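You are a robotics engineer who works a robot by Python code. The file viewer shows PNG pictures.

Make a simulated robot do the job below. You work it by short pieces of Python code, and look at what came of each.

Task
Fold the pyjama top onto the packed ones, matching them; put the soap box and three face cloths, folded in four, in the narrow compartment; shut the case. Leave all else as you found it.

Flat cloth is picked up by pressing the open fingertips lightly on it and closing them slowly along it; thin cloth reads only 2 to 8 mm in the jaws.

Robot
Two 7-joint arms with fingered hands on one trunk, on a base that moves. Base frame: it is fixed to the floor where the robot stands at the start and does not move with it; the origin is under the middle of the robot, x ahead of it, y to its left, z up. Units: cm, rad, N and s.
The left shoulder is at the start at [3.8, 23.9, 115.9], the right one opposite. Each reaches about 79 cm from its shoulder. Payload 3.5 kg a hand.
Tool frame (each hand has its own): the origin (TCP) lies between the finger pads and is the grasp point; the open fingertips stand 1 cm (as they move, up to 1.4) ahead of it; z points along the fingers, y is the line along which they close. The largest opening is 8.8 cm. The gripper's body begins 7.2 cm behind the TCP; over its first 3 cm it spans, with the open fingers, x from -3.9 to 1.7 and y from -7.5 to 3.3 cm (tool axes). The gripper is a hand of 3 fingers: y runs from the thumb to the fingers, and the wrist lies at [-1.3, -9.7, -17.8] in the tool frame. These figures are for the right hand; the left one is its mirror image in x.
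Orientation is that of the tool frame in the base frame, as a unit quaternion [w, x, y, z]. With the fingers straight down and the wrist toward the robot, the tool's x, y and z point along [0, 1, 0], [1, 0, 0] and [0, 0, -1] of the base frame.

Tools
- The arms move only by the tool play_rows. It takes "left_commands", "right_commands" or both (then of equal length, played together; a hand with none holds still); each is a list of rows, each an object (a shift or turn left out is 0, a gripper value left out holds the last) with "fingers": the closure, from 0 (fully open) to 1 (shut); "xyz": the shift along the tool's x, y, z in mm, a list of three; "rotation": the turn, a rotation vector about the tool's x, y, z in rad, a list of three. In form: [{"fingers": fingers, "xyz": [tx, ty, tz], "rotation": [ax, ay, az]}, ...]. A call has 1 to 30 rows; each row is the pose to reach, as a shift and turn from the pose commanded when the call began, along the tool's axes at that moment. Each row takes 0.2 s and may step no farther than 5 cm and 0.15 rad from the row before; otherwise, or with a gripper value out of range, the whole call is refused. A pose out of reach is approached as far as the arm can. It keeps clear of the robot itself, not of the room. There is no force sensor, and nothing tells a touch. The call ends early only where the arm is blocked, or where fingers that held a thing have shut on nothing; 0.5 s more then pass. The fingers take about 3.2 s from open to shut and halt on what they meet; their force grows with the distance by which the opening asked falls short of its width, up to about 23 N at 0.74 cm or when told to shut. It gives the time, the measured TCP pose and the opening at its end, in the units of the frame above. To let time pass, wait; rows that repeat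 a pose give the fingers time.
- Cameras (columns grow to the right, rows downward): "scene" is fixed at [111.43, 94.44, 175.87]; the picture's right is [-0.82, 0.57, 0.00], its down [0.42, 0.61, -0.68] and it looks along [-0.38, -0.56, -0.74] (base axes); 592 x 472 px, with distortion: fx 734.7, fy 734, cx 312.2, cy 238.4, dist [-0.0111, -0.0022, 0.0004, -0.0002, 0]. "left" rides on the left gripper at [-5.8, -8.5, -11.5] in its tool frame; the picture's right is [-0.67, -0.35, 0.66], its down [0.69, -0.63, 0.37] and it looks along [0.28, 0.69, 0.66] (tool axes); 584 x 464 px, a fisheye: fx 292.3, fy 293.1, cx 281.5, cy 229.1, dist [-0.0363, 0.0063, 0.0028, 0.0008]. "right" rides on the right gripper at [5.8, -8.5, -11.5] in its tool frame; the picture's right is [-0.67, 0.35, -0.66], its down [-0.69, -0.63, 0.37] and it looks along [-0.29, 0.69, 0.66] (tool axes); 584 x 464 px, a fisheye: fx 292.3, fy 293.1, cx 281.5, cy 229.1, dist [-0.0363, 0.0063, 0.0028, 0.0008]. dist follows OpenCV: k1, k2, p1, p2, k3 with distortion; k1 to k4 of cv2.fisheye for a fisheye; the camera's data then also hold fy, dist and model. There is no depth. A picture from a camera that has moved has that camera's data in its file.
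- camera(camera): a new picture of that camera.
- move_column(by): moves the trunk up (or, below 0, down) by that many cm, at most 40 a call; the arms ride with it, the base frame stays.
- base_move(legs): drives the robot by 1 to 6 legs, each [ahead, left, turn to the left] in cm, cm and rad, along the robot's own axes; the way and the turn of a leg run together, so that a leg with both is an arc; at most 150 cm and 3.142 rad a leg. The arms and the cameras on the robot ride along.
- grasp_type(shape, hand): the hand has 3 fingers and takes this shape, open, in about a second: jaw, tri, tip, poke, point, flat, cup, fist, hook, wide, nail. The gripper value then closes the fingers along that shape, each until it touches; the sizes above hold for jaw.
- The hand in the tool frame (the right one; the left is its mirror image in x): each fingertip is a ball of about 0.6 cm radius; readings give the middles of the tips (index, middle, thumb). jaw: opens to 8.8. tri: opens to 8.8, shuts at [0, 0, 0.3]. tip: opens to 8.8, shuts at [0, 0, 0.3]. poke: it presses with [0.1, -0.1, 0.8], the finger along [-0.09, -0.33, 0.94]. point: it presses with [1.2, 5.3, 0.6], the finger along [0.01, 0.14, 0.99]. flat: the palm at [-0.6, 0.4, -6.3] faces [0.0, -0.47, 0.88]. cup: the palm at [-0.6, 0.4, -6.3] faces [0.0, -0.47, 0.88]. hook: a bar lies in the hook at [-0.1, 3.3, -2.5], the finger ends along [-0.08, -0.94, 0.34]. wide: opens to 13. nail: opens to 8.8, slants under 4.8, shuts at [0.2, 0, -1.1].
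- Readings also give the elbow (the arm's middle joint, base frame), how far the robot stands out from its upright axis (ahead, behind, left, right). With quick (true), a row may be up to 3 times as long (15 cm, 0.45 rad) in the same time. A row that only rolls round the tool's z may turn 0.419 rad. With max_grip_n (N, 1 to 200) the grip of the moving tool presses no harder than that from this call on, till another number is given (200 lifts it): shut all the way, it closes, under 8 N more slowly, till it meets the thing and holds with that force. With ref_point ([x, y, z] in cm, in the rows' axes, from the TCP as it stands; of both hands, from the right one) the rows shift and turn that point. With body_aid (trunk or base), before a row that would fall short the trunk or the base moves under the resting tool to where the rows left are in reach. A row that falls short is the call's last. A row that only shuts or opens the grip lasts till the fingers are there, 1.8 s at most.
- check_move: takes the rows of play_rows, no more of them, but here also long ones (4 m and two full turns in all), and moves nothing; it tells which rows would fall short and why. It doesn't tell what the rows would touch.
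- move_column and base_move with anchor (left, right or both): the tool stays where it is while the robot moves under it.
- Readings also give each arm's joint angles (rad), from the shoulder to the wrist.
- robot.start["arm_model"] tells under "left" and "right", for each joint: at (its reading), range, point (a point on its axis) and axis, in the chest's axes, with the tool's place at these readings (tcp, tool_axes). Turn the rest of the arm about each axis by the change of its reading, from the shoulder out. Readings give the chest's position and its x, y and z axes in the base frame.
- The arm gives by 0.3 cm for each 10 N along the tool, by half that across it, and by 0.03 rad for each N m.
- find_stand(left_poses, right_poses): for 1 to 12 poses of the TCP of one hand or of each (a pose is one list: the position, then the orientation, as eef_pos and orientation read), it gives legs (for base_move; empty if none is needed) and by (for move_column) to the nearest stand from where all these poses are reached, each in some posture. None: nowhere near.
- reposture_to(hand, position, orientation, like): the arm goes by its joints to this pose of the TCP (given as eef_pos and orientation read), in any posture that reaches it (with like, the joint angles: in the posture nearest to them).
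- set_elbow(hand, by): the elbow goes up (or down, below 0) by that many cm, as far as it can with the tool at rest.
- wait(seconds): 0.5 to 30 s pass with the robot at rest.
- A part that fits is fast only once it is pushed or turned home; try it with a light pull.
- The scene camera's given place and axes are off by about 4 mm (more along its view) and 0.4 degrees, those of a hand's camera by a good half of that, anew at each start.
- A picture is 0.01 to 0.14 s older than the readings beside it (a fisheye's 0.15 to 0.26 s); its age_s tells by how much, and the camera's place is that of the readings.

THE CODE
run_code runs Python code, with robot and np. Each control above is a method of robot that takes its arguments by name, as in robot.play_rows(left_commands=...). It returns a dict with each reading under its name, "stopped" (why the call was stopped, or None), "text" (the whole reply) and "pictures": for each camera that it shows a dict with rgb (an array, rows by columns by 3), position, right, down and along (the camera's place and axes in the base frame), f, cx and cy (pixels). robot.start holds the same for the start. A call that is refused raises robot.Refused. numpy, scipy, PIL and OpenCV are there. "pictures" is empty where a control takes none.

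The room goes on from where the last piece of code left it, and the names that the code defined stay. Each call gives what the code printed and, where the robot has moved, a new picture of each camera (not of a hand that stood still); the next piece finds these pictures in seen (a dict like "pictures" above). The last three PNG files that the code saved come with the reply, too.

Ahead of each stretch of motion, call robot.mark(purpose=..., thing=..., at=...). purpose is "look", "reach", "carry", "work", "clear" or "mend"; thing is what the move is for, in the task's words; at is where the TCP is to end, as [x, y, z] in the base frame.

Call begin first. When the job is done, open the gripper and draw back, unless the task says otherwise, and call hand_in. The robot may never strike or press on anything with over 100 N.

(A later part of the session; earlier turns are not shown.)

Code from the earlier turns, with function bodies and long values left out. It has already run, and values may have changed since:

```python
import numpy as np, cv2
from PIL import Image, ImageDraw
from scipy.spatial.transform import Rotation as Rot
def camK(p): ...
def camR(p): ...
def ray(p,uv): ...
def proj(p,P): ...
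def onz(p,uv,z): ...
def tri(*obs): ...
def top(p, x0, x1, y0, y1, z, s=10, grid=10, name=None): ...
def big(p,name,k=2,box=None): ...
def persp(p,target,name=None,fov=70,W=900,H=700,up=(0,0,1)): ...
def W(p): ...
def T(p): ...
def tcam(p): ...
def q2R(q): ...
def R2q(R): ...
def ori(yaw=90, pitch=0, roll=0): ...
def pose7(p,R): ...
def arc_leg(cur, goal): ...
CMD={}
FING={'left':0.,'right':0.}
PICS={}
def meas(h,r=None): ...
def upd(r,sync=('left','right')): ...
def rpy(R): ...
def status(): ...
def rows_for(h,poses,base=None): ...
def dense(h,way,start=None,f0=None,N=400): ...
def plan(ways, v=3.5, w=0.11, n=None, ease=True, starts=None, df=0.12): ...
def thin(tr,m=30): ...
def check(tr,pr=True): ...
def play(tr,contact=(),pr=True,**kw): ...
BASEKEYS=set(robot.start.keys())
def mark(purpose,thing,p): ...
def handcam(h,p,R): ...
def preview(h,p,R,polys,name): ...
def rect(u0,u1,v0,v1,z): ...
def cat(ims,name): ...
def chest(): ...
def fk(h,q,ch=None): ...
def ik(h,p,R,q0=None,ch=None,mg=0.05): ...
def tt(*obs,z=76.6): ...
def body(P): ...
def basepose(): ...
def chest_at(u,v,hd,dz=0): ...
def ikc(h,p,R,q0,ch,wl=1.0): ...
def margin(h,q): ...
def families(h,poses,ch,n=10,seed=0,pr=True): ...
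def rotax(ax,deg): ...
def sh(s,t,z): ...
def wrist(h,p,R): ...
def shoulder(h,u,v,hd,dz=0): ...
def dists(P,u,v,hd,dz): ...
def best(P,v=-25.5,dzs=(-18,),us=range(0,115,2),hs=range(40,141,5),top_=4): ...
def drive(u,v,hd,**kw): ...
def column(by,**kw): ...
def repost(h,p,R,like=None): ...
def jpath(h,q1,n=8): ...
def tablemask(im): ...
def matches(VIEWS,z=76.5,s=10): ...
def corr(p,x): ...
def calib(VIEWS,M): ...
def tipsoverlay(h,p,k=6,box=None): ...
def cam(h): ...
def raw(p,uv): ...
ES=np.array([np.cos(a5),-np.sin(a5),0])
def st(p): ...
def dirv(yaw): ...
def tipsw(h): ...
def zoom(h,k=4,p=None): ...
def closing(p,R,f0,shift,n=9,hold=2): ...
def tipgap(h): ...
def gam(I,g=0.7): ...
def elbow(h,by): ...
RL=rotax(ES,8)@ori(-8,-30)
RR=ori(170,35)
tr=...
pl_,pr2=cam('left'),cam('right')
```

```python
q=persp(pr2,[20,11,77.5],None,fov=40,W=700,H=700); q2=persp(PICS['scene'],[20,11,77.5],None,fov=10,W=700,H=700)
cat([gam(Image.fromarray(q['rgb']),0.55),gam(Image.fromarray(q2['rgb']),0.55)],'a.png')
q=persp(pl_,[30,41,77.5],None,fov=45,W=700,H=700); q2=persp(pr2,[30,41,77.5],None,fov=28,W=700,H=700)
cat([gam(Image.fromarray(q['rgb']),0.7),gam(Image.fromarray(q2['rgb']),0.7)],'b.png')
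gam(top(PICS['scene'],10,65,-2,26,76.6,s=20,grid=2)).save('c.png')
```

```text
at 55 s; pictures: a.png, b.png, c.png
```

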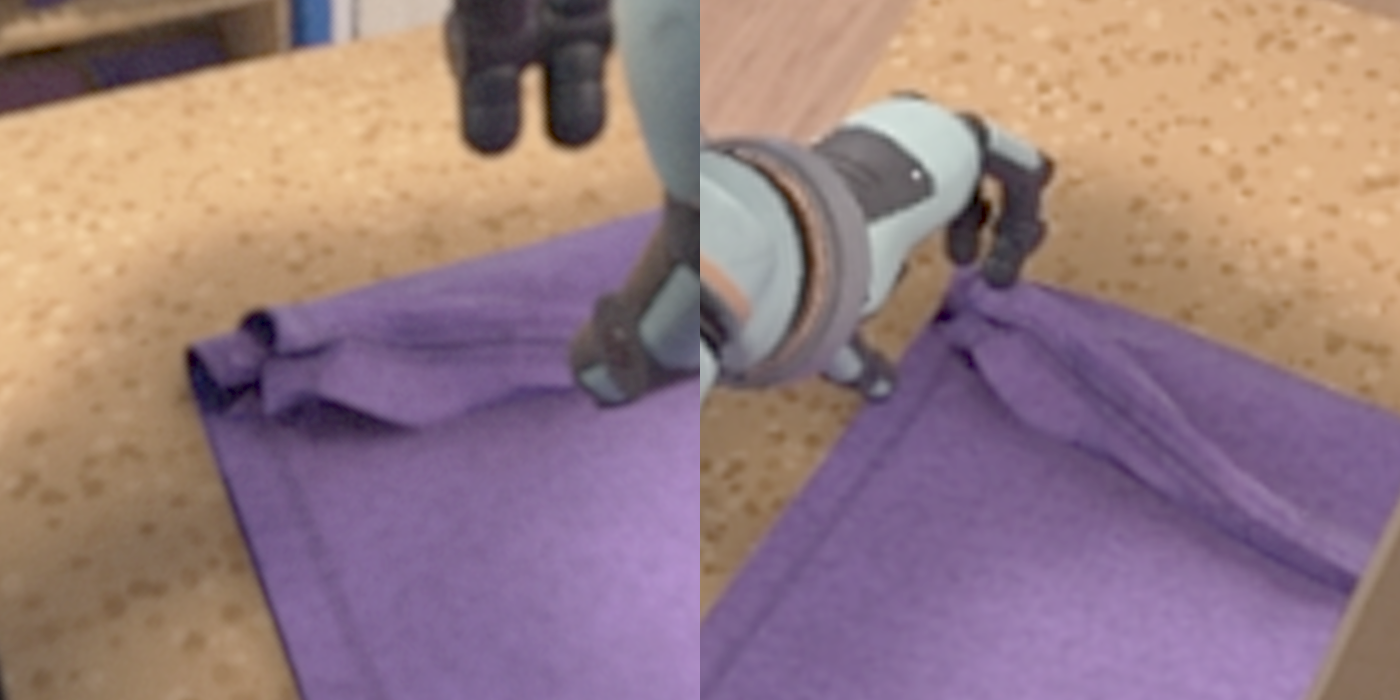

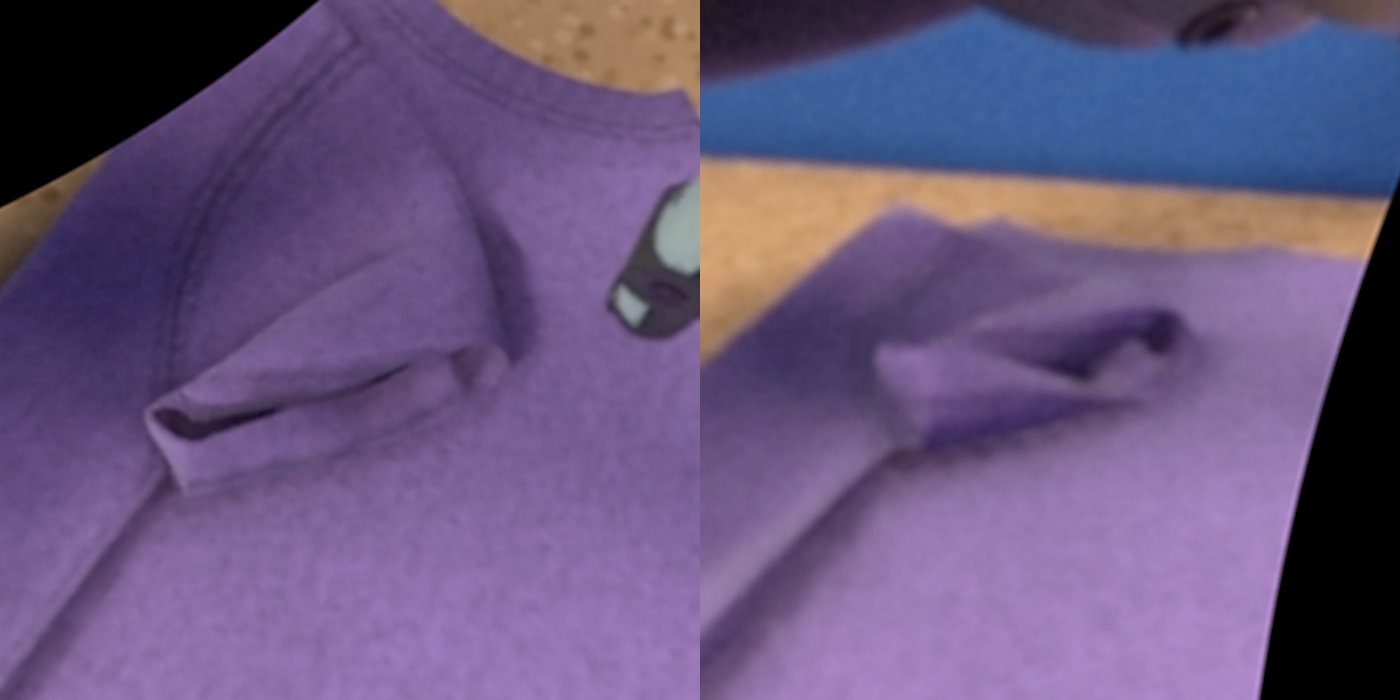

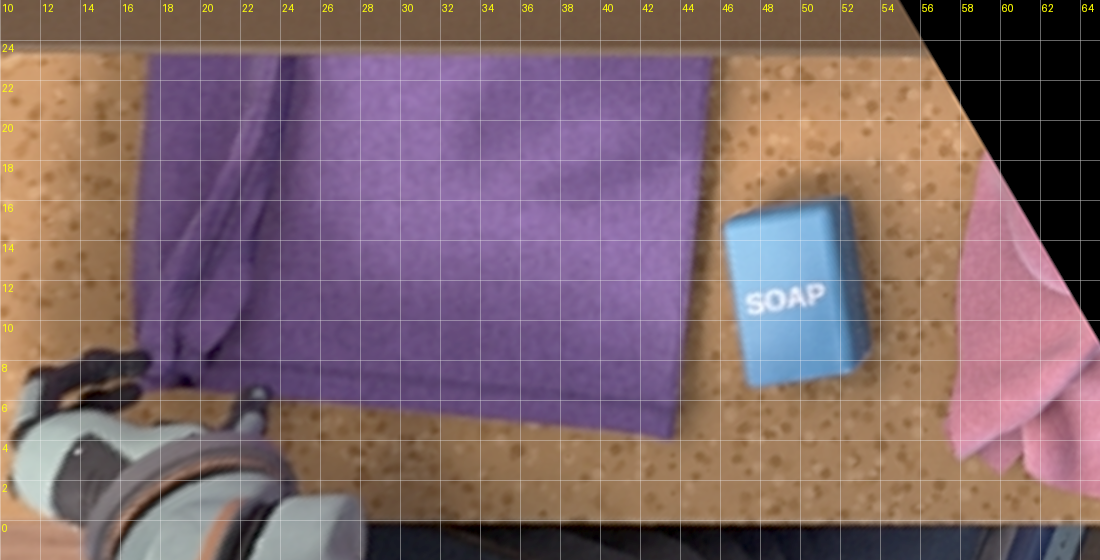

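```python
RLs=ori(40,0); RRs=ori(170,0)
tr=plan({'left':[([27.5,43.5,84],RLs,0.45),([26.0,42.5,78.3],RLs,0.45)],'right':[([17,9.8,84],RRs,0.85),([15.2,9.8,78.5],RRs,0.88)]},v=3.0)
tr2=plan({'left':[([30,39.5,78.1],RLs,0.45),([36.5,34.5,78.0],RLs,0.45),([39,33,82],RLs,0.45)],
          'right':[([19.5,9.4,78.25],RRs,0.88),([27,8.6,77.95],RRs,0.88),([29.5,8.6,82],RRs,0.88)]},v=1.3,starts={h:tr[h][-1][:2] for h in tr})
for h in tr: tr2[h]=[(a,b,tr[h][-1][2]) for a,b,c in tr2[h]]
full={h:tr[h]+tr2[h] for h in tr}; print(len(full['left'])); check(full)
mark('work','pyjama top, smooth the left flap',[29.5,8.6,82])
play(full)
pl_,pr2=cam('left'),cam('right')
cat([gam(top(pl_,5,45,0,60,77,s=14,grid=5)),gam(top(pr2,5,45,0,60,77,s=14,grid=5))],'a.png')
gam(top(cam('scene'),10,65,-2,26,76.6,s=20,grid=2)).save('c.png')
```

```text
26
check: right hand would fall short: row 8, 9, 10, 11, 12 (row 8: the arm would meet the robot's body; short by 2.1 cm and 0.0 rad; another posture of the arm reaches the last pose; with body_aid the robot looks for a place from which the rows are in reach) | left fingertips at the last pose, as now bent (base frame): [[65.2, 61.2, 81.7], [63.9, 61.8, 81.7], [62.7, 57.2, 81.7]] | right fingertips at the last pose, as now bent (base frame): [[63.5, 32.1, 81.8], [63.1, 33.6, 81.6], [67.9, 33.9, 81.7]]
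OFF left [-12.29  10.29   0.08]
OFF right [-12.57   1.15   1.8 ]
extra {'right hand out of reach, approached as far as the arm can': "row 8 (row 8: the arm would meet the robot's body; short by 1.7 cm and 0.0 rad)", "left joints allow a turn about the tool's z of": [1.745, -1.571], "right joints allow a turn about the tool's z of": [0.0, -1.047]}
ENDED EARLY None
t 57.4 base [ 22.9 -23.3] 69.0 trunk [-8.5, 36.9] stopped None
  left [26.71 43.29 82.08] [39.9 -0.1 -0.1] gap 4.74 elb [-6. 25. 93.] q [1.26, 1.1, -0.61, 1.77, 1.62, -1.48, 0.76]
  right [16.93  9.75 83.8 ] [169.9   0.4   0.3] gap 1.29 elb [ 46.   3. 122.] q [2.81, 0.31, -1.94, 2.03, -0.56, 0.08, 2.81]
at 57 s; pictures: scene, right, left, a.png, c.png
```

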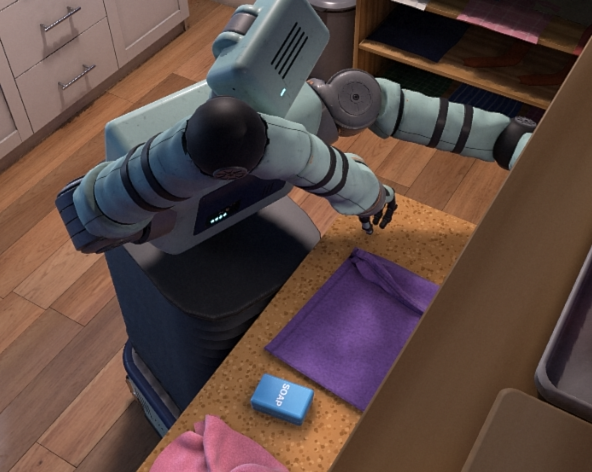

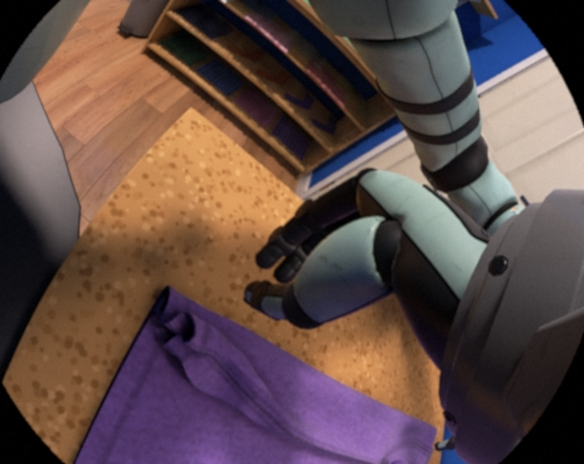

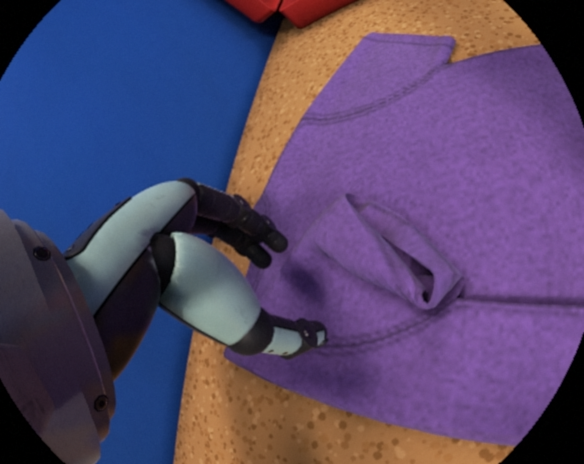

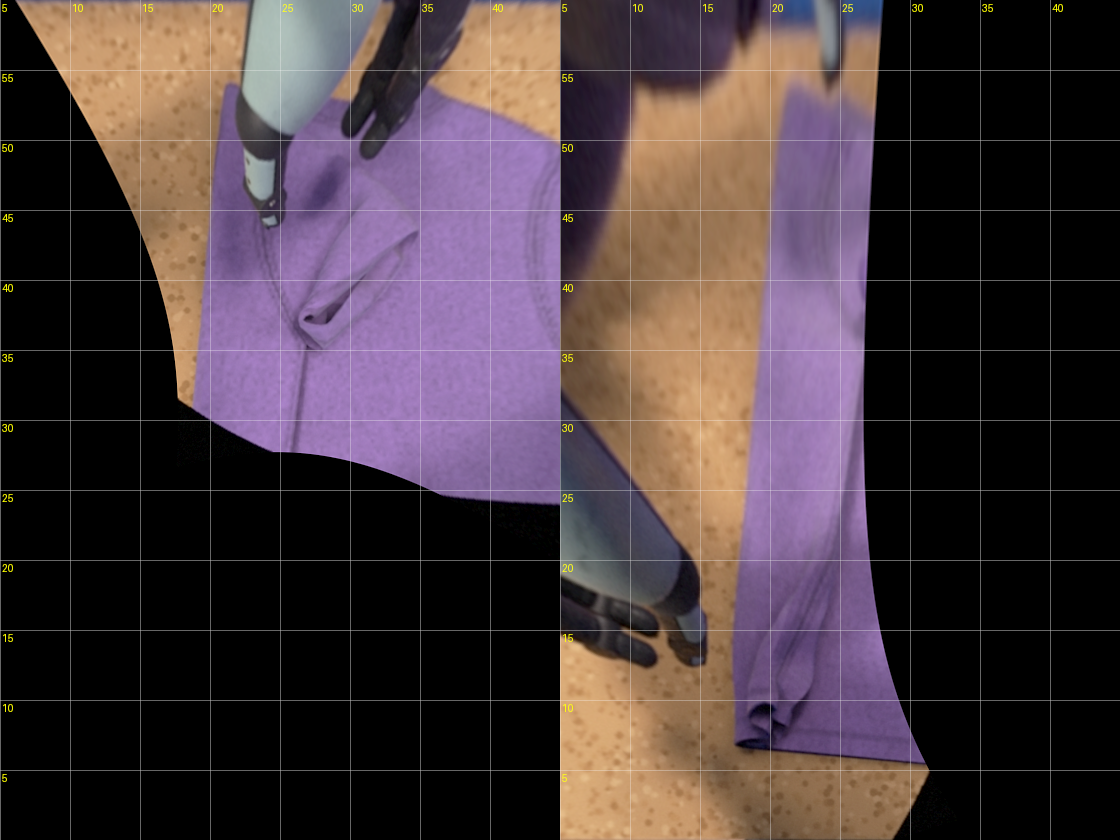

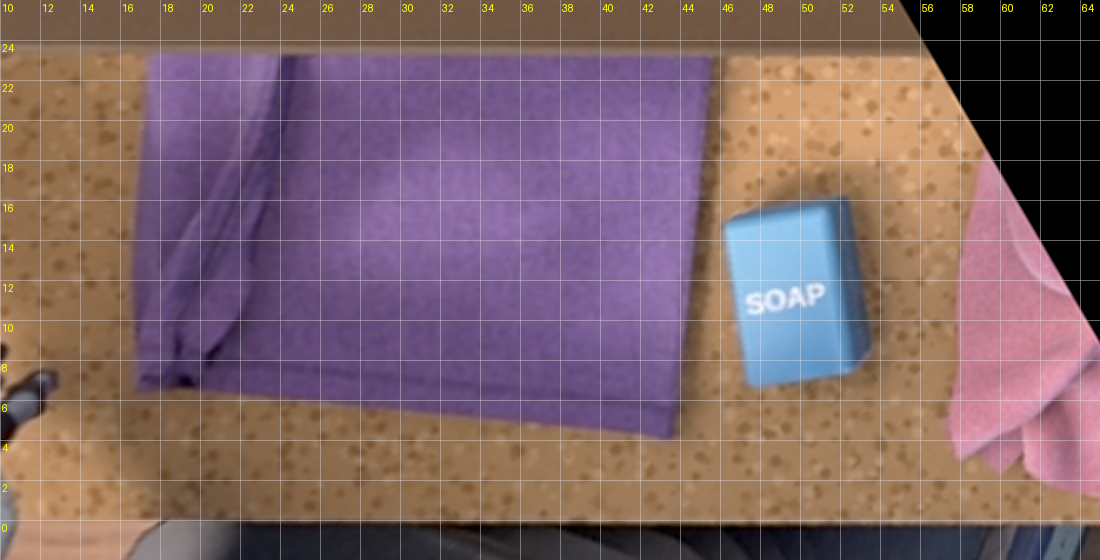

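```python
def go(tr,**kw):
    r=check(tr,pr=False)
    if 'every row is in reach' not in r['text']:
        print('NOT PLAYED:',r['text'].split('left fingertips')[0].split('right fingertips')[0]); return False
    return play(tr,**kw)
BASEKEYS|={"left joints allow a turn about the tool's z of","right joints allow a turn about the tool's z of"}
def chain(*trs):
    return {h:sum([t[h] for t in trs],[]) for h in trs[0]}
def plan_after(prev,ways,**kw):
    sv=dict(FING)
    for h in prev: FING[h]=prev[h][-1][2]
    t=plan(ways,starts={h:prev[h][-1][:2] for h in prev},**kw); FING.update(sv); return t
FING['left']=0.45; FING['right']=0.85
zoom('right',4,pr2).save('b.png')
print('corner',tt((pr2,(19.3,9.6)),(PICS['scene'],(18.4,8.9)),z=76.8))
mark('work','pyjama top, smooth the left flap',[29.5,8.6,82])
elbow('right',-18)
tr=plan({'left':[([25.2,41.8,78.4],RLs,0.45)],'right':[([15.6,9.9,78.6],RRs,0.88)]},v=2.5)
tr2=plan_after(tr,{'left':[([29.5,38.8,78.1],RLs,0.45),([36.0,34.0,78.0],RLs,0.45),([38.5,32.5,82],RLs,0.45)],
          'right':[([19.5,9.5,78.3],RRs,0.88),([27,8.6,77.95],RRs,0.88),([29.5,8.6,82],RRs,0.88)]},v=1.3)
go(chain(tr,tr2))
pl_,pr2=cam('left'),cam('right')
cat([gam(top(pl_,5,45,0,60,77,s=14,grid=5)),gam(top(pr2,5,45,0,60,77,s=14,grid=5))],'a.png')
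gam(top(cam('scene'),10,65,-2,26,76.6,s=20,grid=2)).save('c.png')
```

```text
corner (array([19.53,  9.27, 78.04]), [0.15, 0.15])
{'right hand out of reach, approached as far as the arm can': 'row 1'}
t 58.0 base [ 22.9 -23.3] 69.2 trunk [-8.5, 36.9] stopped None
  left [26.67 43.26 82.08] [39.9 -0.1 -0.2] gap 4.74 elb [-6. 25. 93.] q [1.26, 1.1, -0.61, 1.77, 1.62, -1.48, 0.76]
  right [16.89  9.76 83.77] [169.9   0.4   0.3] gap 1.26 elb [ 46.   3. 122.] q [2.81, 0.31, -1.94, 2.03, -0.55, 0.08, 2.81]
NOT PLAYED: right hand would fall short: row 3, 4, 5, 6 (row 3: the arm would meet the robot's body; short by 1.7 cm and 0.0 rad; another posture of the arm reaches the last pose; with body_aid the robot looks for a place from which the rows are in reach)
at 58 s; pictures: scene, b.png, a.png, c.png
```

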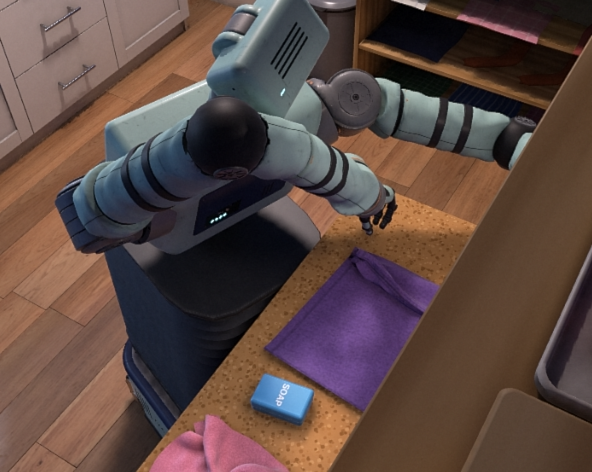

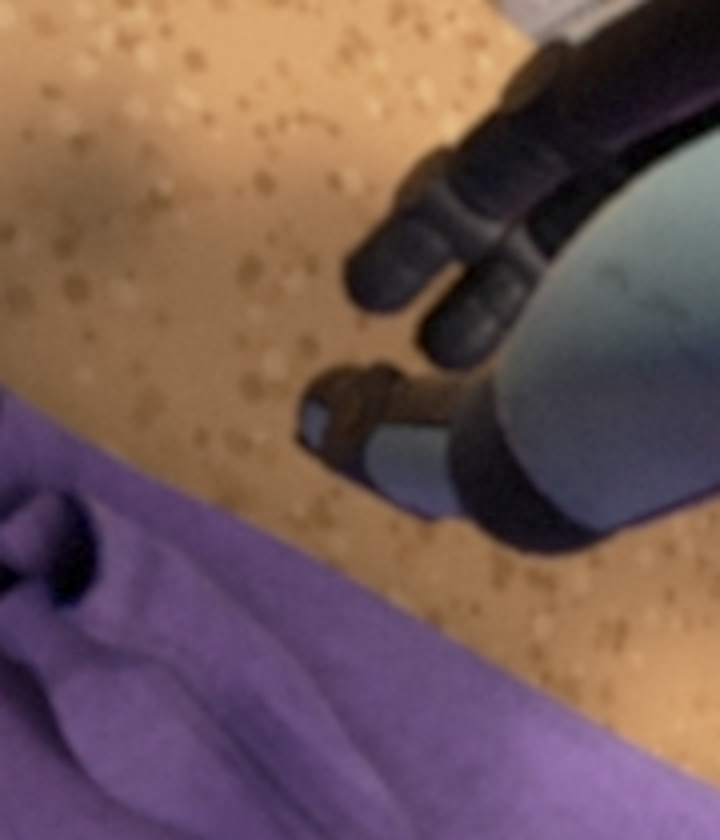

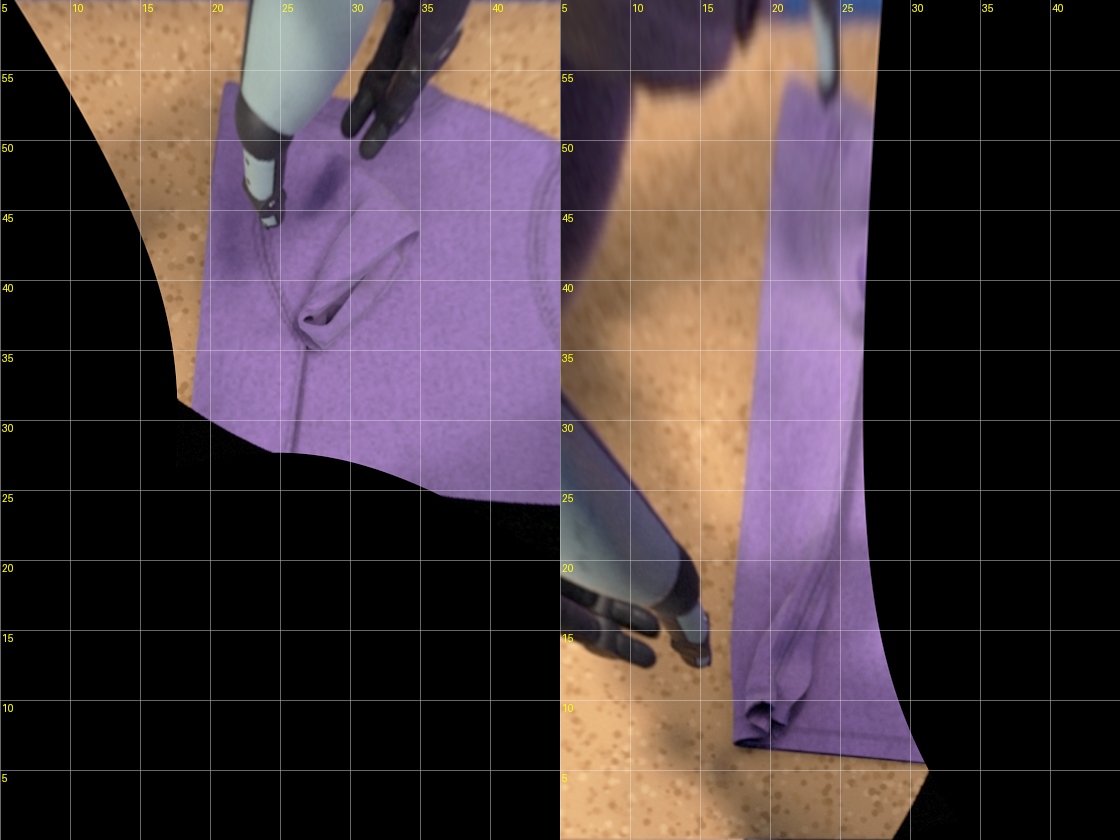

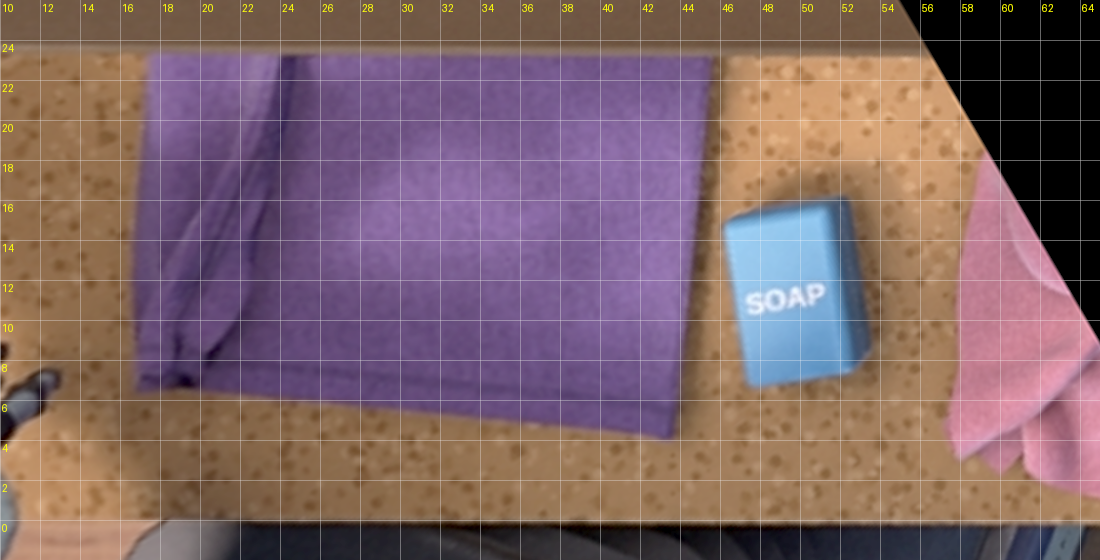

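```python
CH15=(chest(),basepose())
def chest_at(u,v,hd,dz=0,ref=None):
    (cp,cR),(u0,v0,h0)=ref or (chest(),basepose()); Rz=Rot.from_euler('z',hd-h0,degrees=True).as_matrix()
    return Rz@(cp-[u0,v0,0])+[u,v,dz], Rz@cR
RRs=ori(130,0)
families('right',[([16.5,10,84],RRs),([15.6,9.9,78.6],RRs),([28,8.6,78],RRs)],chest(),n=14);
ch2=chest_at(36,-23.5,108)
Rp2=[(sh(25,37.5,85),ori(170)),(sh(23,37.5,77.2),ori(170)),(sh(8,37.5,86),ori(173,-10)),(sh(-2.5,37.5,80.5),ori(178,-30))]
Lp2=[(sh(15,3,84),ori(-10)),(sh(13.5,3,77.2),ori(-10)),(sh(7,3,79),ori(0,25))]
families('right',Rp2,ch2,n=14); families('left',Lp2,ch2,n=14);
```

```text
right err 0.00 margin 0.07
     [2.1, 0.22, -1.29, 2.11, 1.51, -1.58, 1.84] elb [51.0, 12.0, 104.0]
     [1.98, 0.15, -1.4, 2.07, 1.34, -1.58, 1.86] elb [50.0, 12.0, 99.0]
     [1.76, 0.55, -1.36, 2.45, 1.3, -1.63, 1.76] elb [63.0, 9.0, 96.0]
right err 0.01 margin 0.07
     [2.42, 0.28, -1.51, 2.11, -2.33, 1.18, -1.91] elb [50.0, 9.0, 113.0]
     [2.39, 0.17, -1.64, 2.08, -2.48, 1.12, -1.75] elb [47.0, 10.0, 111.0]
     [2.23, 0.56, -1.72, 2.45, -2.69, 1.17, -1.81] elb [60.0, 9.0, 109.0]
right err 0.00 margin 0.76
     [1.62, 1.74, -1.33, 1.63, -1.14, 1.21, 1.82] elb [78.0, 15.0, 106.0]
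     [1.45, 1.63, -1.32, 1.64, -1.12, 1.0, 1.85] elb [77.0, 17.0, 103.0]
     [1.88, 1.25, -1.38, 1.5, -1.53, 1.35, 2.24] elb [66.0, 24.0, 105.0]
     [1.99, 0.68, -1.56, 0.98, -1.74, 1.61, 2.12] elb [49.0, 27.0, 103.0]
right err 17.71 margin 0.02
     [-0.34, 2.49, 0.1, 1.5, -2.7, -1.04, -1.36] elb [69.0, 15.0, 116.0]
     [-0.64, 2.52, 0.28, 1.49, -2.66, -0.86, -1.54] elb [67.0, 18.0, 112.0]
     [-0.57, 2.55, 0.58, 1.51, -2.84, -0.84, -1.21] elb [66.0, 18.0, 114.0]
     [-0.75, 2.55, 0.76, 1.74, -2.84, -0.29, -1.69] elb [66.0, 20.0, 112.0]
right err 0.00 margin 0.16
     [2.28, 0.29, 2.12, 1.62, -0.64, -2.28, -1.6] elb [42.0, 24.0, 109.0]
     [2.09, 0.19, 2.14, 1.63, -0.44, -2.25, -1.63] elb [40.0, 24.0, 102.0]
     [2.3, -0.13, 2.03, 1.5, -0.59, -2.14, -1.24] elb [32.0, 17.0, 106.0]
     [2.14, -0.24, 1.93, 0.97, -0.86, -1.9, -0.9] elb [30.0, 16.0, 101.0]
right err 0.00 margin 0.79
     [0.98, 1.6, -0.49, 1.61, -1.45, 1.43, 1.88] elb [78.0, 16.0, 100.0]
     [0.95, 1.51, -0.62, 1.62, -1.46, 1.23, 1.93] elb [78.0, 16.0, 97.0]
     [1.64, 1.19, -1.0, 1.49, -1.8, 1.56, 2.22] elb [66.0, 25.0, 101.0]
     [1.94, 0.68, -1.46, 0.98, -1.84, 1.67, 2.11] elb [49.0, 27.0, 102.0]
right err 12.38 margin 0.02
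     [-0.56, 2.24, 0.61, 1.48, -0.64, 1.07, 1.57] elb [74.0, 15.0, 111.0]
     [-0.81, 2.36, 0.63, 1.48, -0.38, 0.85, 1.43] elb [71.0, 18.0, 110.0]
     [-1.13, 2.55, 1.55, 1.37, -1.35, 1.23, 2.16] elb [66.0, 21.0, 107.0]
     [-1.13, 2.55, 1.5, 1.64, -1.58, 0.98, 2.49] elb [66.0, 21.0, 107.0]
right err 0.00 margin 0.52
     [0.82, 1.28, -0.0, 1.59, 2.34, -1.86, -0.14] elb [76.0, 17.0, 92.0]
     [0.74, 1.12, -0.02, 1.61, 2.14, -1.75, -0.23] elb [75.0, 16.0, 87.0]
     [1.41, 1.01, -0.56, 1.48, 2.15, -1.9, 0.17] elb [64.0, 25.0, 94.0]
     [1.73, 0.6, -0.96, 0.97, 2.04, -2.0, 0.14] elb [49.0, 27.0, 97.0]
left err 0.00 margin 0.20
     [1.79, 0.33, -1.1, 2.05, 1.9, -1.36, 0.39] elb [4.0, 13.0, 96.0]
     [1.63, 0.36, -1.22, 2.07, 1.74, -1.29, 0.3] elb [2.0, 11.0, 91.0]
     [1.13, 0.66, -0.91, 2.31, 1.67, -1.06, -0.01] elb [-8.0, 0.0, 82.0]
left err 0.01 margin 0.19
     [2.67, 0.41, -1.87, 2.05, -0.45, 0.29, 2.26] elb [10.0, 6.0, 120.0]
     [2.57, 0.32, -2.0, 2.07, -0.27, 0.11, 2.05] elb [11.0, 9.0, 116.0]
     [2.03, 0.85, -1.84, 2.32, -0.22, -0.03, 1.64] elb [-8.0, 7.0, 105.0]
left err 0.01 margin 0.21
     [1.59, 0.2, -0.94, 2.04, -2.26, 1.69, 2.6] elb [6.0, 11.0, 89.0]
     [1.44, 0.27, -1.06, 2.07, -2.33, 1.58, 2.55] elb [4.0, 9.0, 85.0]
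     [0.93, 0.47, -0.71, 2.3, -2.22, 1.42, 2.37] elb [-4.0, -3.0, 75.0]
left err 0.02 margin 0.09
     [2.87, 0.32, -2.05, 2.05, -2.41, -0.33, -1.66] elb [14.0, 3.0, 123.0]
     [2.67, 0.27, -2.07, 2.07, -2.24, -0.15, -2.07] elb [14.0, 7.0, 118.0]
     [2.0, 0.85, -1.82, 2.32, -2.39, 0.03, -2.51] elb [-8.0, 7.0, 104.0]
at 58 s; pictures: none, as the robot has not moved
```

```python
RRs=ori(140,0)
q,e=ikc('right',np.array([16,10,84.]),RRs,np.array([2.1,0.22,-1.29,2.11,1.51,-1.58,1.5]),chest()); print(q.round(2),e); jpath('right',q)
repost('right',[16,10,84.],RRs,q)
tr=plan({'left':[([25.2,41.8,78.4],RLs,0.45)],'right':[([15.8,10.0,78.5],RRs,0.88)]},v=2.5)
tr2=plan_after(tr,{'left':[([29.5,38.8,78.1],RLs,0.45),([36.0,34.0,78.0],RLs,0.45),([38.0,32.5,82],RLs,0.45)],
          'right':[([19.5,9.9,78.15],RRs,0.88),([26.5,9.0,77.9],RRs,0.88),([27.5,9.5,82],RRs,0.88)]},v=1.3)
go(chain(tr,tr2))
pl_,pr2=cam('left'),cam('right')
cat([gam(top(pl_,5,45,0,60,77,s=14,grid=5)),gam(top(pr2,5,45,0,60,77,s=14,grid=5))],'a.png')
gam(top(cam('scene'),10,65,-2,26,76.6,s=20,grid=2)).save('c.png')
```

```text
[ 2.02  0.23 -1.25  2.09  1.49 -1.5   1.57] 0.0003901031285764327
   [17. 10. 84.] wr [ 27.   9. 102.] elb [ 46.   3. 122.]
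   [12.  8. 86.] wr [ 26.   8. 101.] elb [ 47.   5. 119.]
   [ 9.  9. 88.] wr [ 25.   7. 100.] elb [ 48.   7. 117.]
   [ 7. 10. 89.] wr [ 24.   6. 100.] elb [ 49.   9. 114.]
   [ 8. 12. 89.] wr [ 24.   5. 100.] elb [ 50.  10. 111.]
   [10. 13. 88.] wr [ 24.   5. 100.] elb [ 51.  11. 108.]
   [13. 12. 86.] wr [ 24.   5. 101.] elb [ 51.  11. 105.]
   [16. 10. 84.] wr [ 24.   5. 102.] elb [ 52.  12. 102.]
t 60.5 base [ 22.9 -23.3] 69.2 trunk [-8.5, 36.9] stopped None
  left [26.67 43.26 82.08] [39.9 -0.1 -0.2] gap 4.74 elb [-6. 25. 93.] q [1.26, 1.1, -0.61, 1.77, 1.62, -1.48, 0.76]
  right [15.84 10.   83.94] [139.9  -0.2  -0. ] gap 1.26 elb [ 52.  12. 103.] q [2.06, 0.24, -1.27, 2.09, 1.5, -1.48, 1.59]
t 65.1 base [ 22.9 -23.3] 69.2 trunk [-8.5, 36.9] stopped None
  left [37.99 32.44 82.03] [39.9 -0.1 -0.1] gap 4.74 elb [ 2. 27. 91.] q [1.42, 0.85, -0.79, 1.97, 1.48, -1.73, 1.3]
  right [27.61  9.47 81.98] [139.8  -0.2  -0. ] gap 1.0 elb [ 64.   8. 102.] q [1.93, 0.64, -1.32, 2.41, 1.43, -1.37, 1.48]
at 65 s; pictures: scene, right, left, a.png, c.png
```

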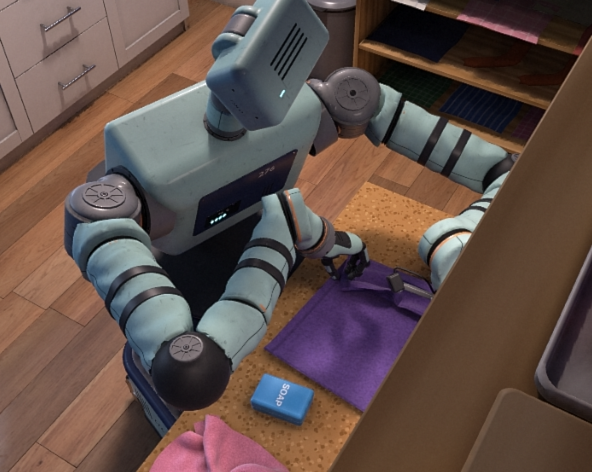

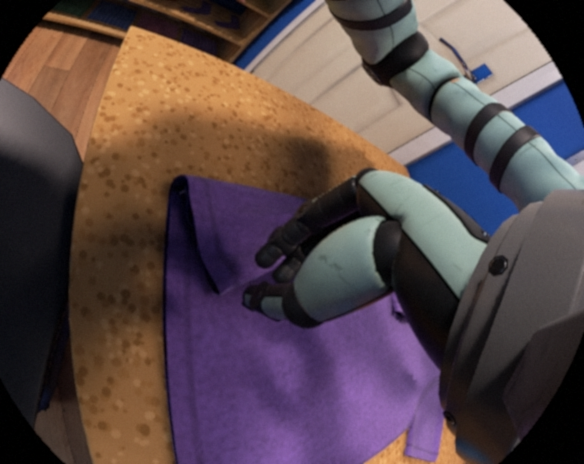

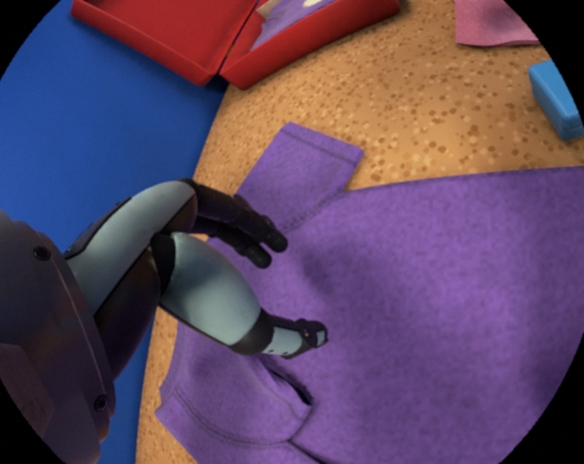

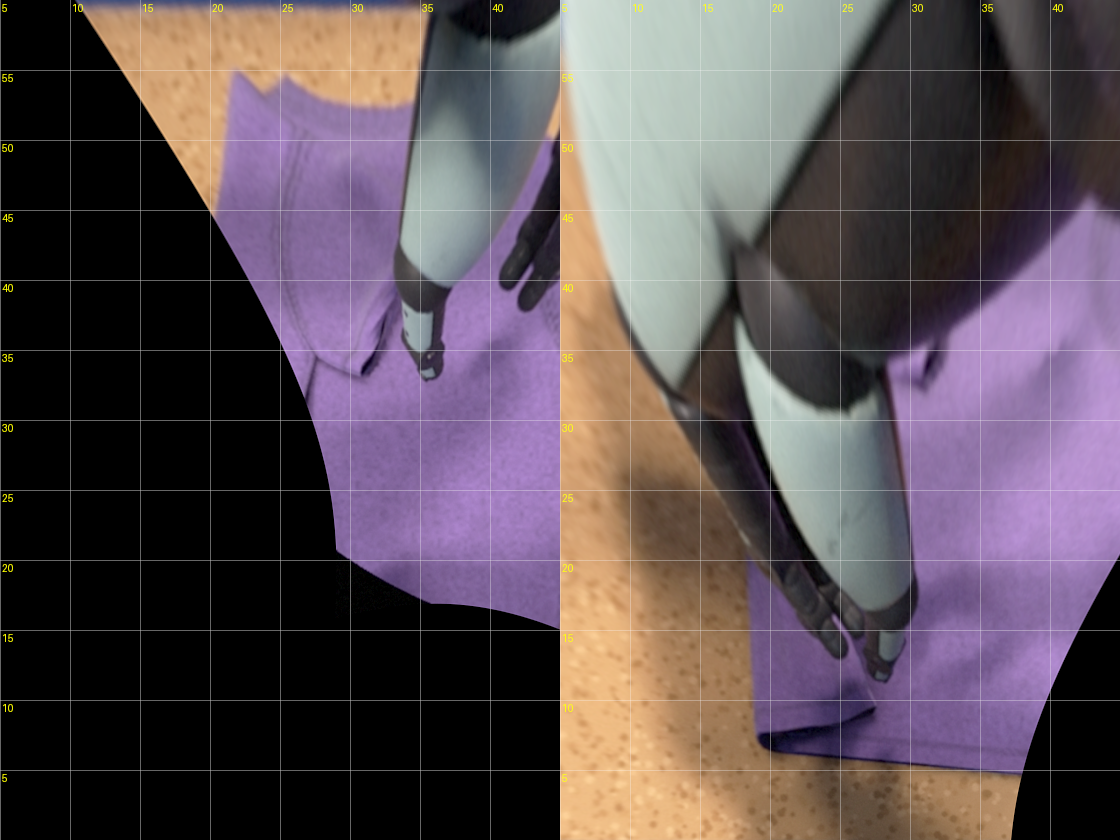

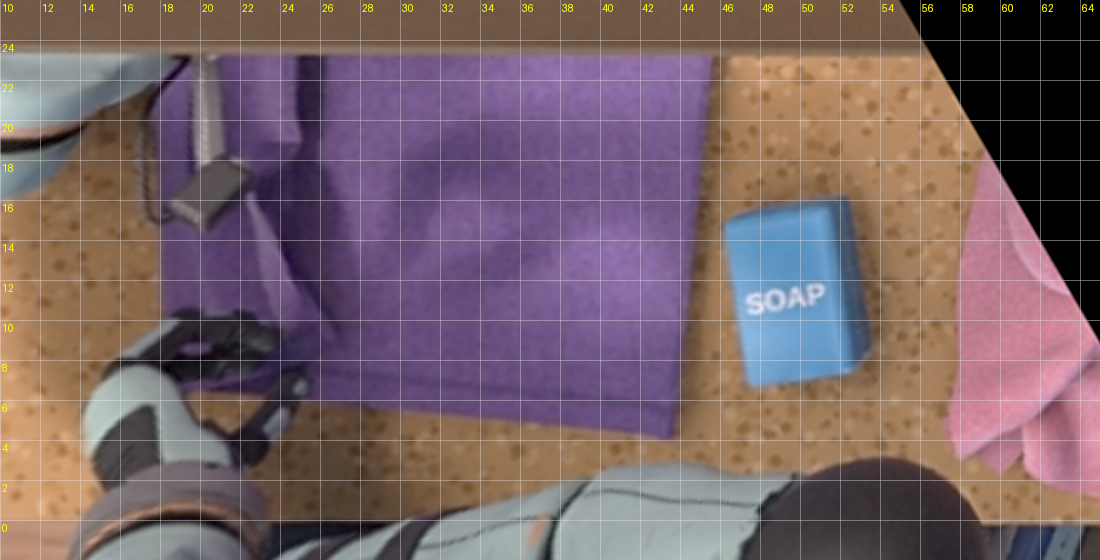

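```python
mark('reach','pyjama top, right sleeve and hem corner',[54,40.5,84])
go(plan({'left':[([42,27,87],ori(10,0),0.45)],'right':[([30,15,87],ori(135,0),0.45)]},v=3))
drive(36,-23.5,107)
pl_,pr2=cam('left'),cam('right')
cat([gam(top(pl_,10,60,0,60,76.8,s=12,grid=5)),gam(top(pr2,10,60,0,60,76.8,s=12,grid=5))],'a.png')
```

```text
t 67.1 base [ 22.9 -23.3] 69.2 trunk [-8.5, 36.9] stopped None
  left [42.09 27.01 86.94] [10.2 -0.1 -0.1] gap 4.74 elb [ 6. 28. 93.] q [1.53, 0.76, -0.74, 1.9, 1.76, -1.68, 0.83]
  right [30.04 14.99 87.04] [1.355e+02 1.000e-01 2.000e-01] gap 4.66 elb [ 66.   6. 105.] q [1.98, 0.75, -1.21, 2.26, 1.64, -1.33, 1.28]
t 69.4 base [ 36.4 -23.2] 108.3 trunk [-8.5, 36.9] stopped None
  left [19.01 27.57 87.01] [49.4 -0.1  0.5] gap 4.74 elb [-9.  6. 93.] q [1.54, 0.76, -0.74, 1.91, 1.76, -1.68, 0.83]
  right [17.29 10.66 87.09] [1.746e+02 2.000e-01 1.000e-01] gap 4.88 elb [ 51.  27. 105.] q [1.98, 0.75, -1.21, 2.26, 1.64, -1.33, 1.28]
at 69 s; pictures: scene, right, left, a.png
```

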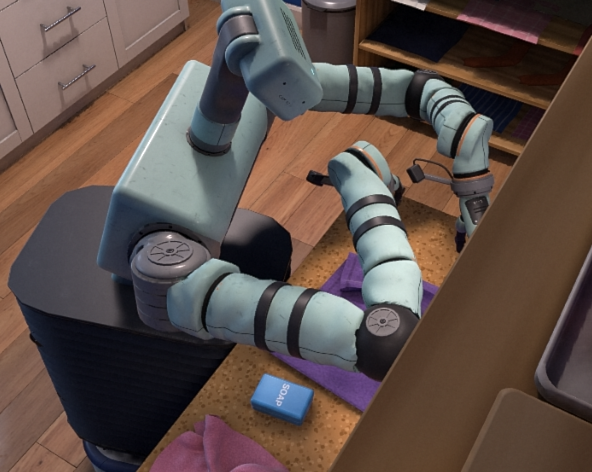

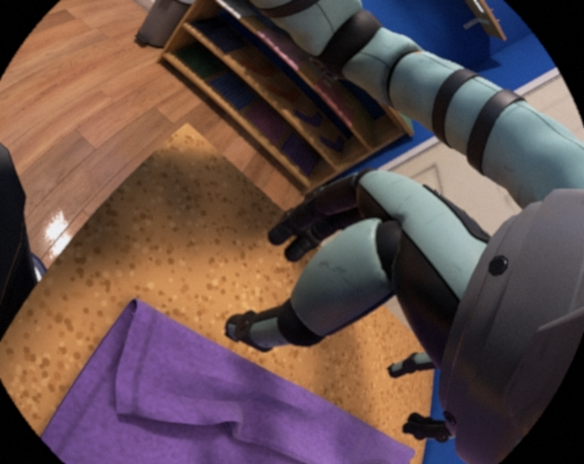

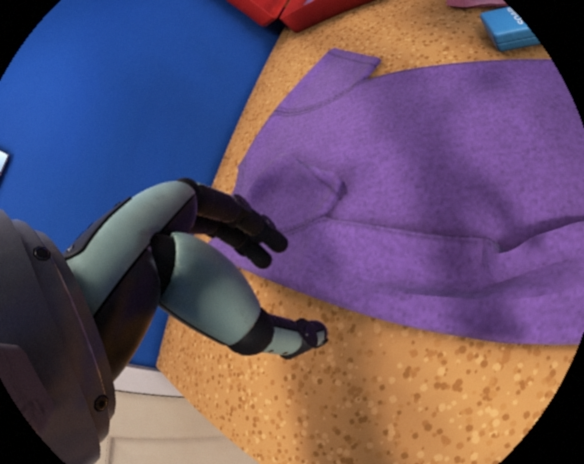

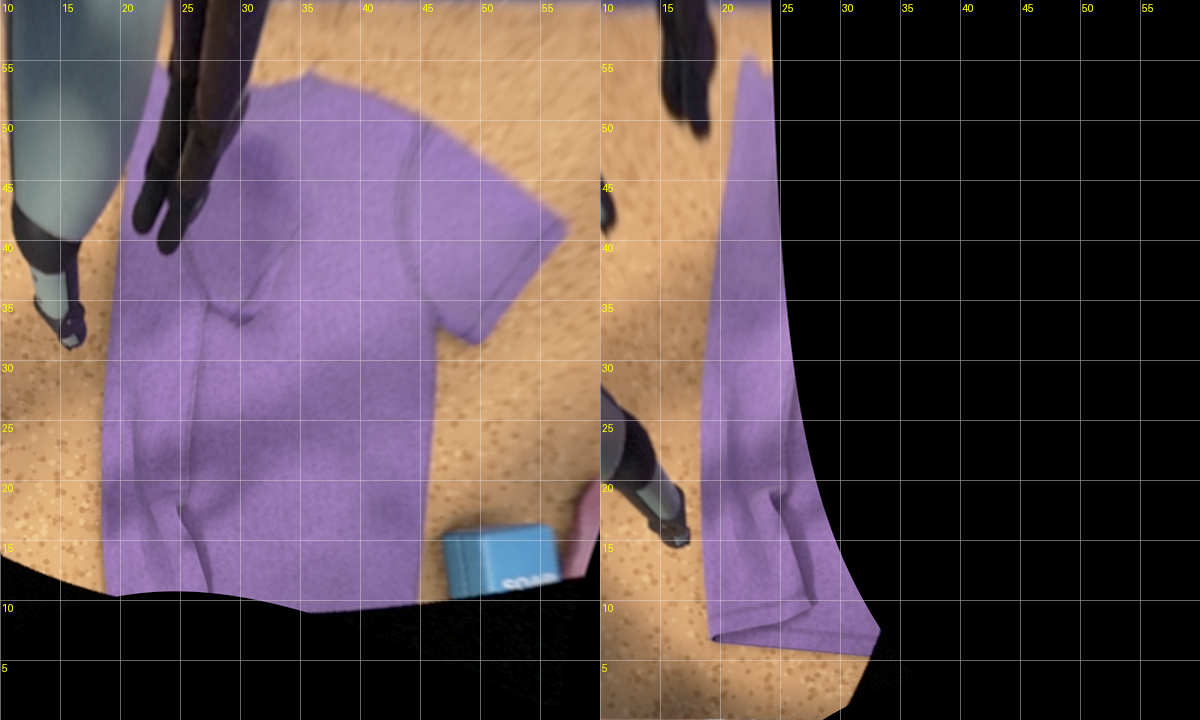

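```python
RRs=ori(172,0)
tr=plan({'right':[([24.5,12.5,81],RRs,0.85),([25.6,11.8,77.85],RRs,0.88)]},v=2.5)
tr2=plan_after(tr,{'right':[([23.2,7.6,77.75],RRs,0.88),([22.8,7.3,80],RRs,0.88),([24,11,85],RRs,0.88)]},v=1.0)
mark('work','pyjama top, smooth the left flap',[23.2,7.6,77.75])
go(chain(tr,tr2))
pl_,pr2=cam('left'),cam('right')
cat([gam(top(pl_,10,60,0,60,76.8,s=12,grid=5)),gam(top(pr2,10,60,0,60,76.8,s=12,grid=5))],'a.png')
```

```text
t 74.1 base [ 36.4 -23.2] 108.2 trunk [-8.5, 36.9] stopped None
  left [19.06 27.61 86.99] [49.3 -0.1  0.5] gap 4.74 elb [-9.  6. 93.] q [1.54, 0.76, -0.74, 1.91, 1.76, -1.68, 0.83]
  right [24.08 11.03 84.94] [172.    0.    0.2] gap 1.11 elb [55. 26. 91.] q [1.47, 0.69, -0.78, 2.48, 1.76, -1.92, 1.41]
at 74 s; pictures: scene, right, a.png
```

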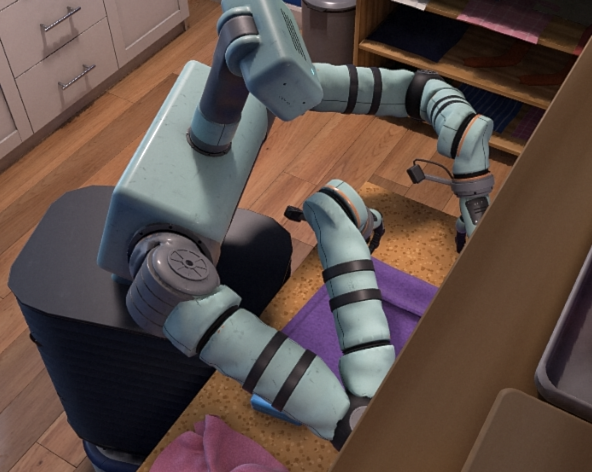

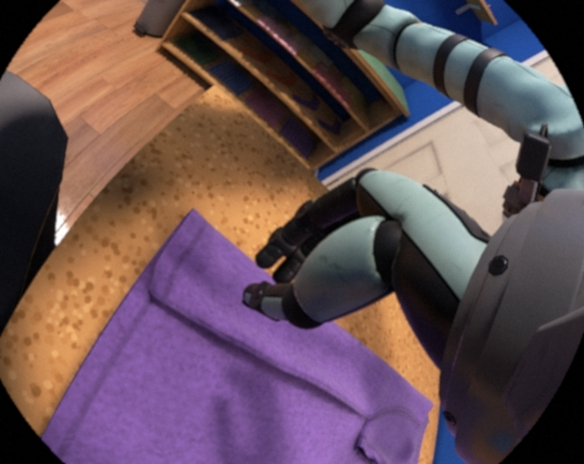

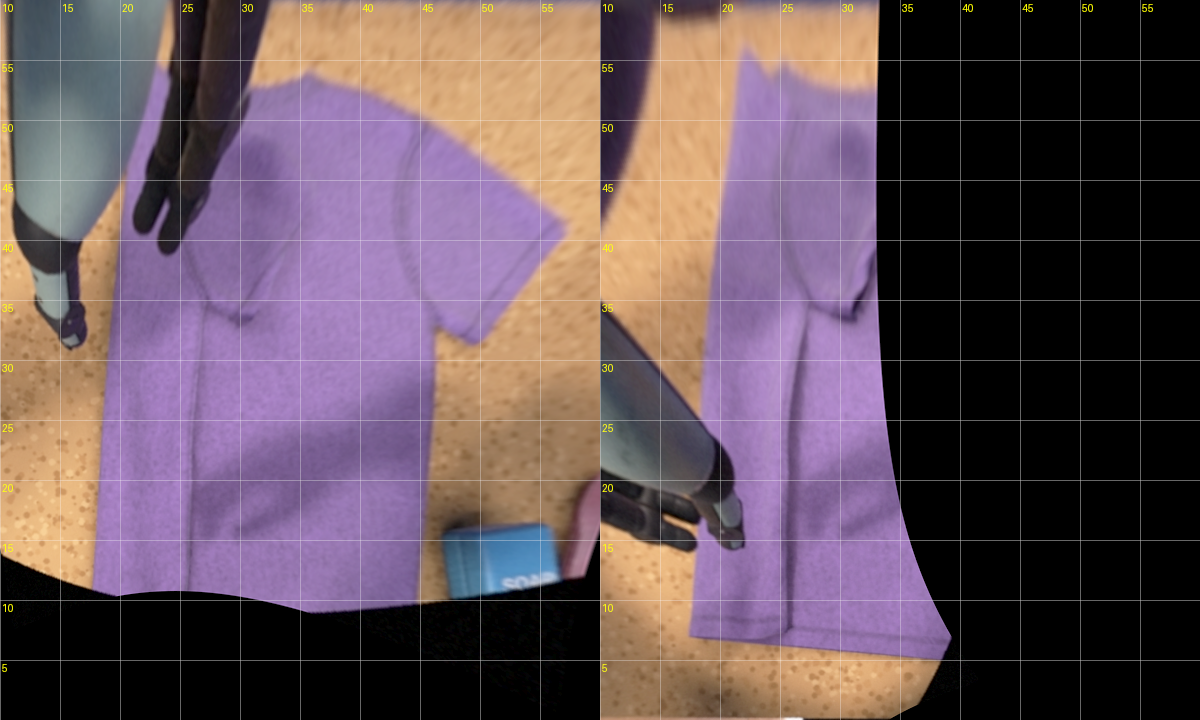

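```python
yr,yl=170,-10
tr=plan({'right':[([33,26,87],ori(170),0.7),([46,37,86],ori(170),0.6),([53.3,40.4,81],ori(yr),0.52)],
         'left':[([17,24,88],ori(35),0.48),([28,12,86],ori(10),0.48),([40.9,7.4,81.5],ori(yl),0.5)]},v=3.5)
mark('reach','pyjama top, right sleeve and hem corner',[53.3,40.4,77.1])
go(tr)
pl_,pr2=cam('left'),cam('right')
cat([gam(top(pl_,30,56,-3,23,76.45,s=22,grid=2)),gam(top(pr2,36,62,26,52,76.45,s=22,grid=2))],'a.png')
print(tipsw('left'),tipsw('right'))
```

```text
t 78.6 base [ 36.4 -23.2] 108.2 trunk [-8.5, 36.9] stopped None
  left [40.86  7.45 81.43] [-10.1   0.1  -0.1] gap 4.48 elb [ 5. 10. 88.] q [1.54, 0.22, -0.99, 2.06, 1.85, -1.64, 0.44]
  right [53.22 40.49 81.09] [170.1  -0.    0. ] gap 4.18 elb [74. 16. 86.] q [0.76, 1.09, 0.12, 1.65, 2.22, -1.97, -0.07]
[[43.52, 6.43, 81.08], [43.85, 7.98, 81.03], [38.01, 7.97, 81.08]] [[50.42, 40.5, 80.85], [50.71, 42.0, 80.84], [55.97, 39.98, 80.89]]
at 79 s; pictures: scene, right, left, a.png
```

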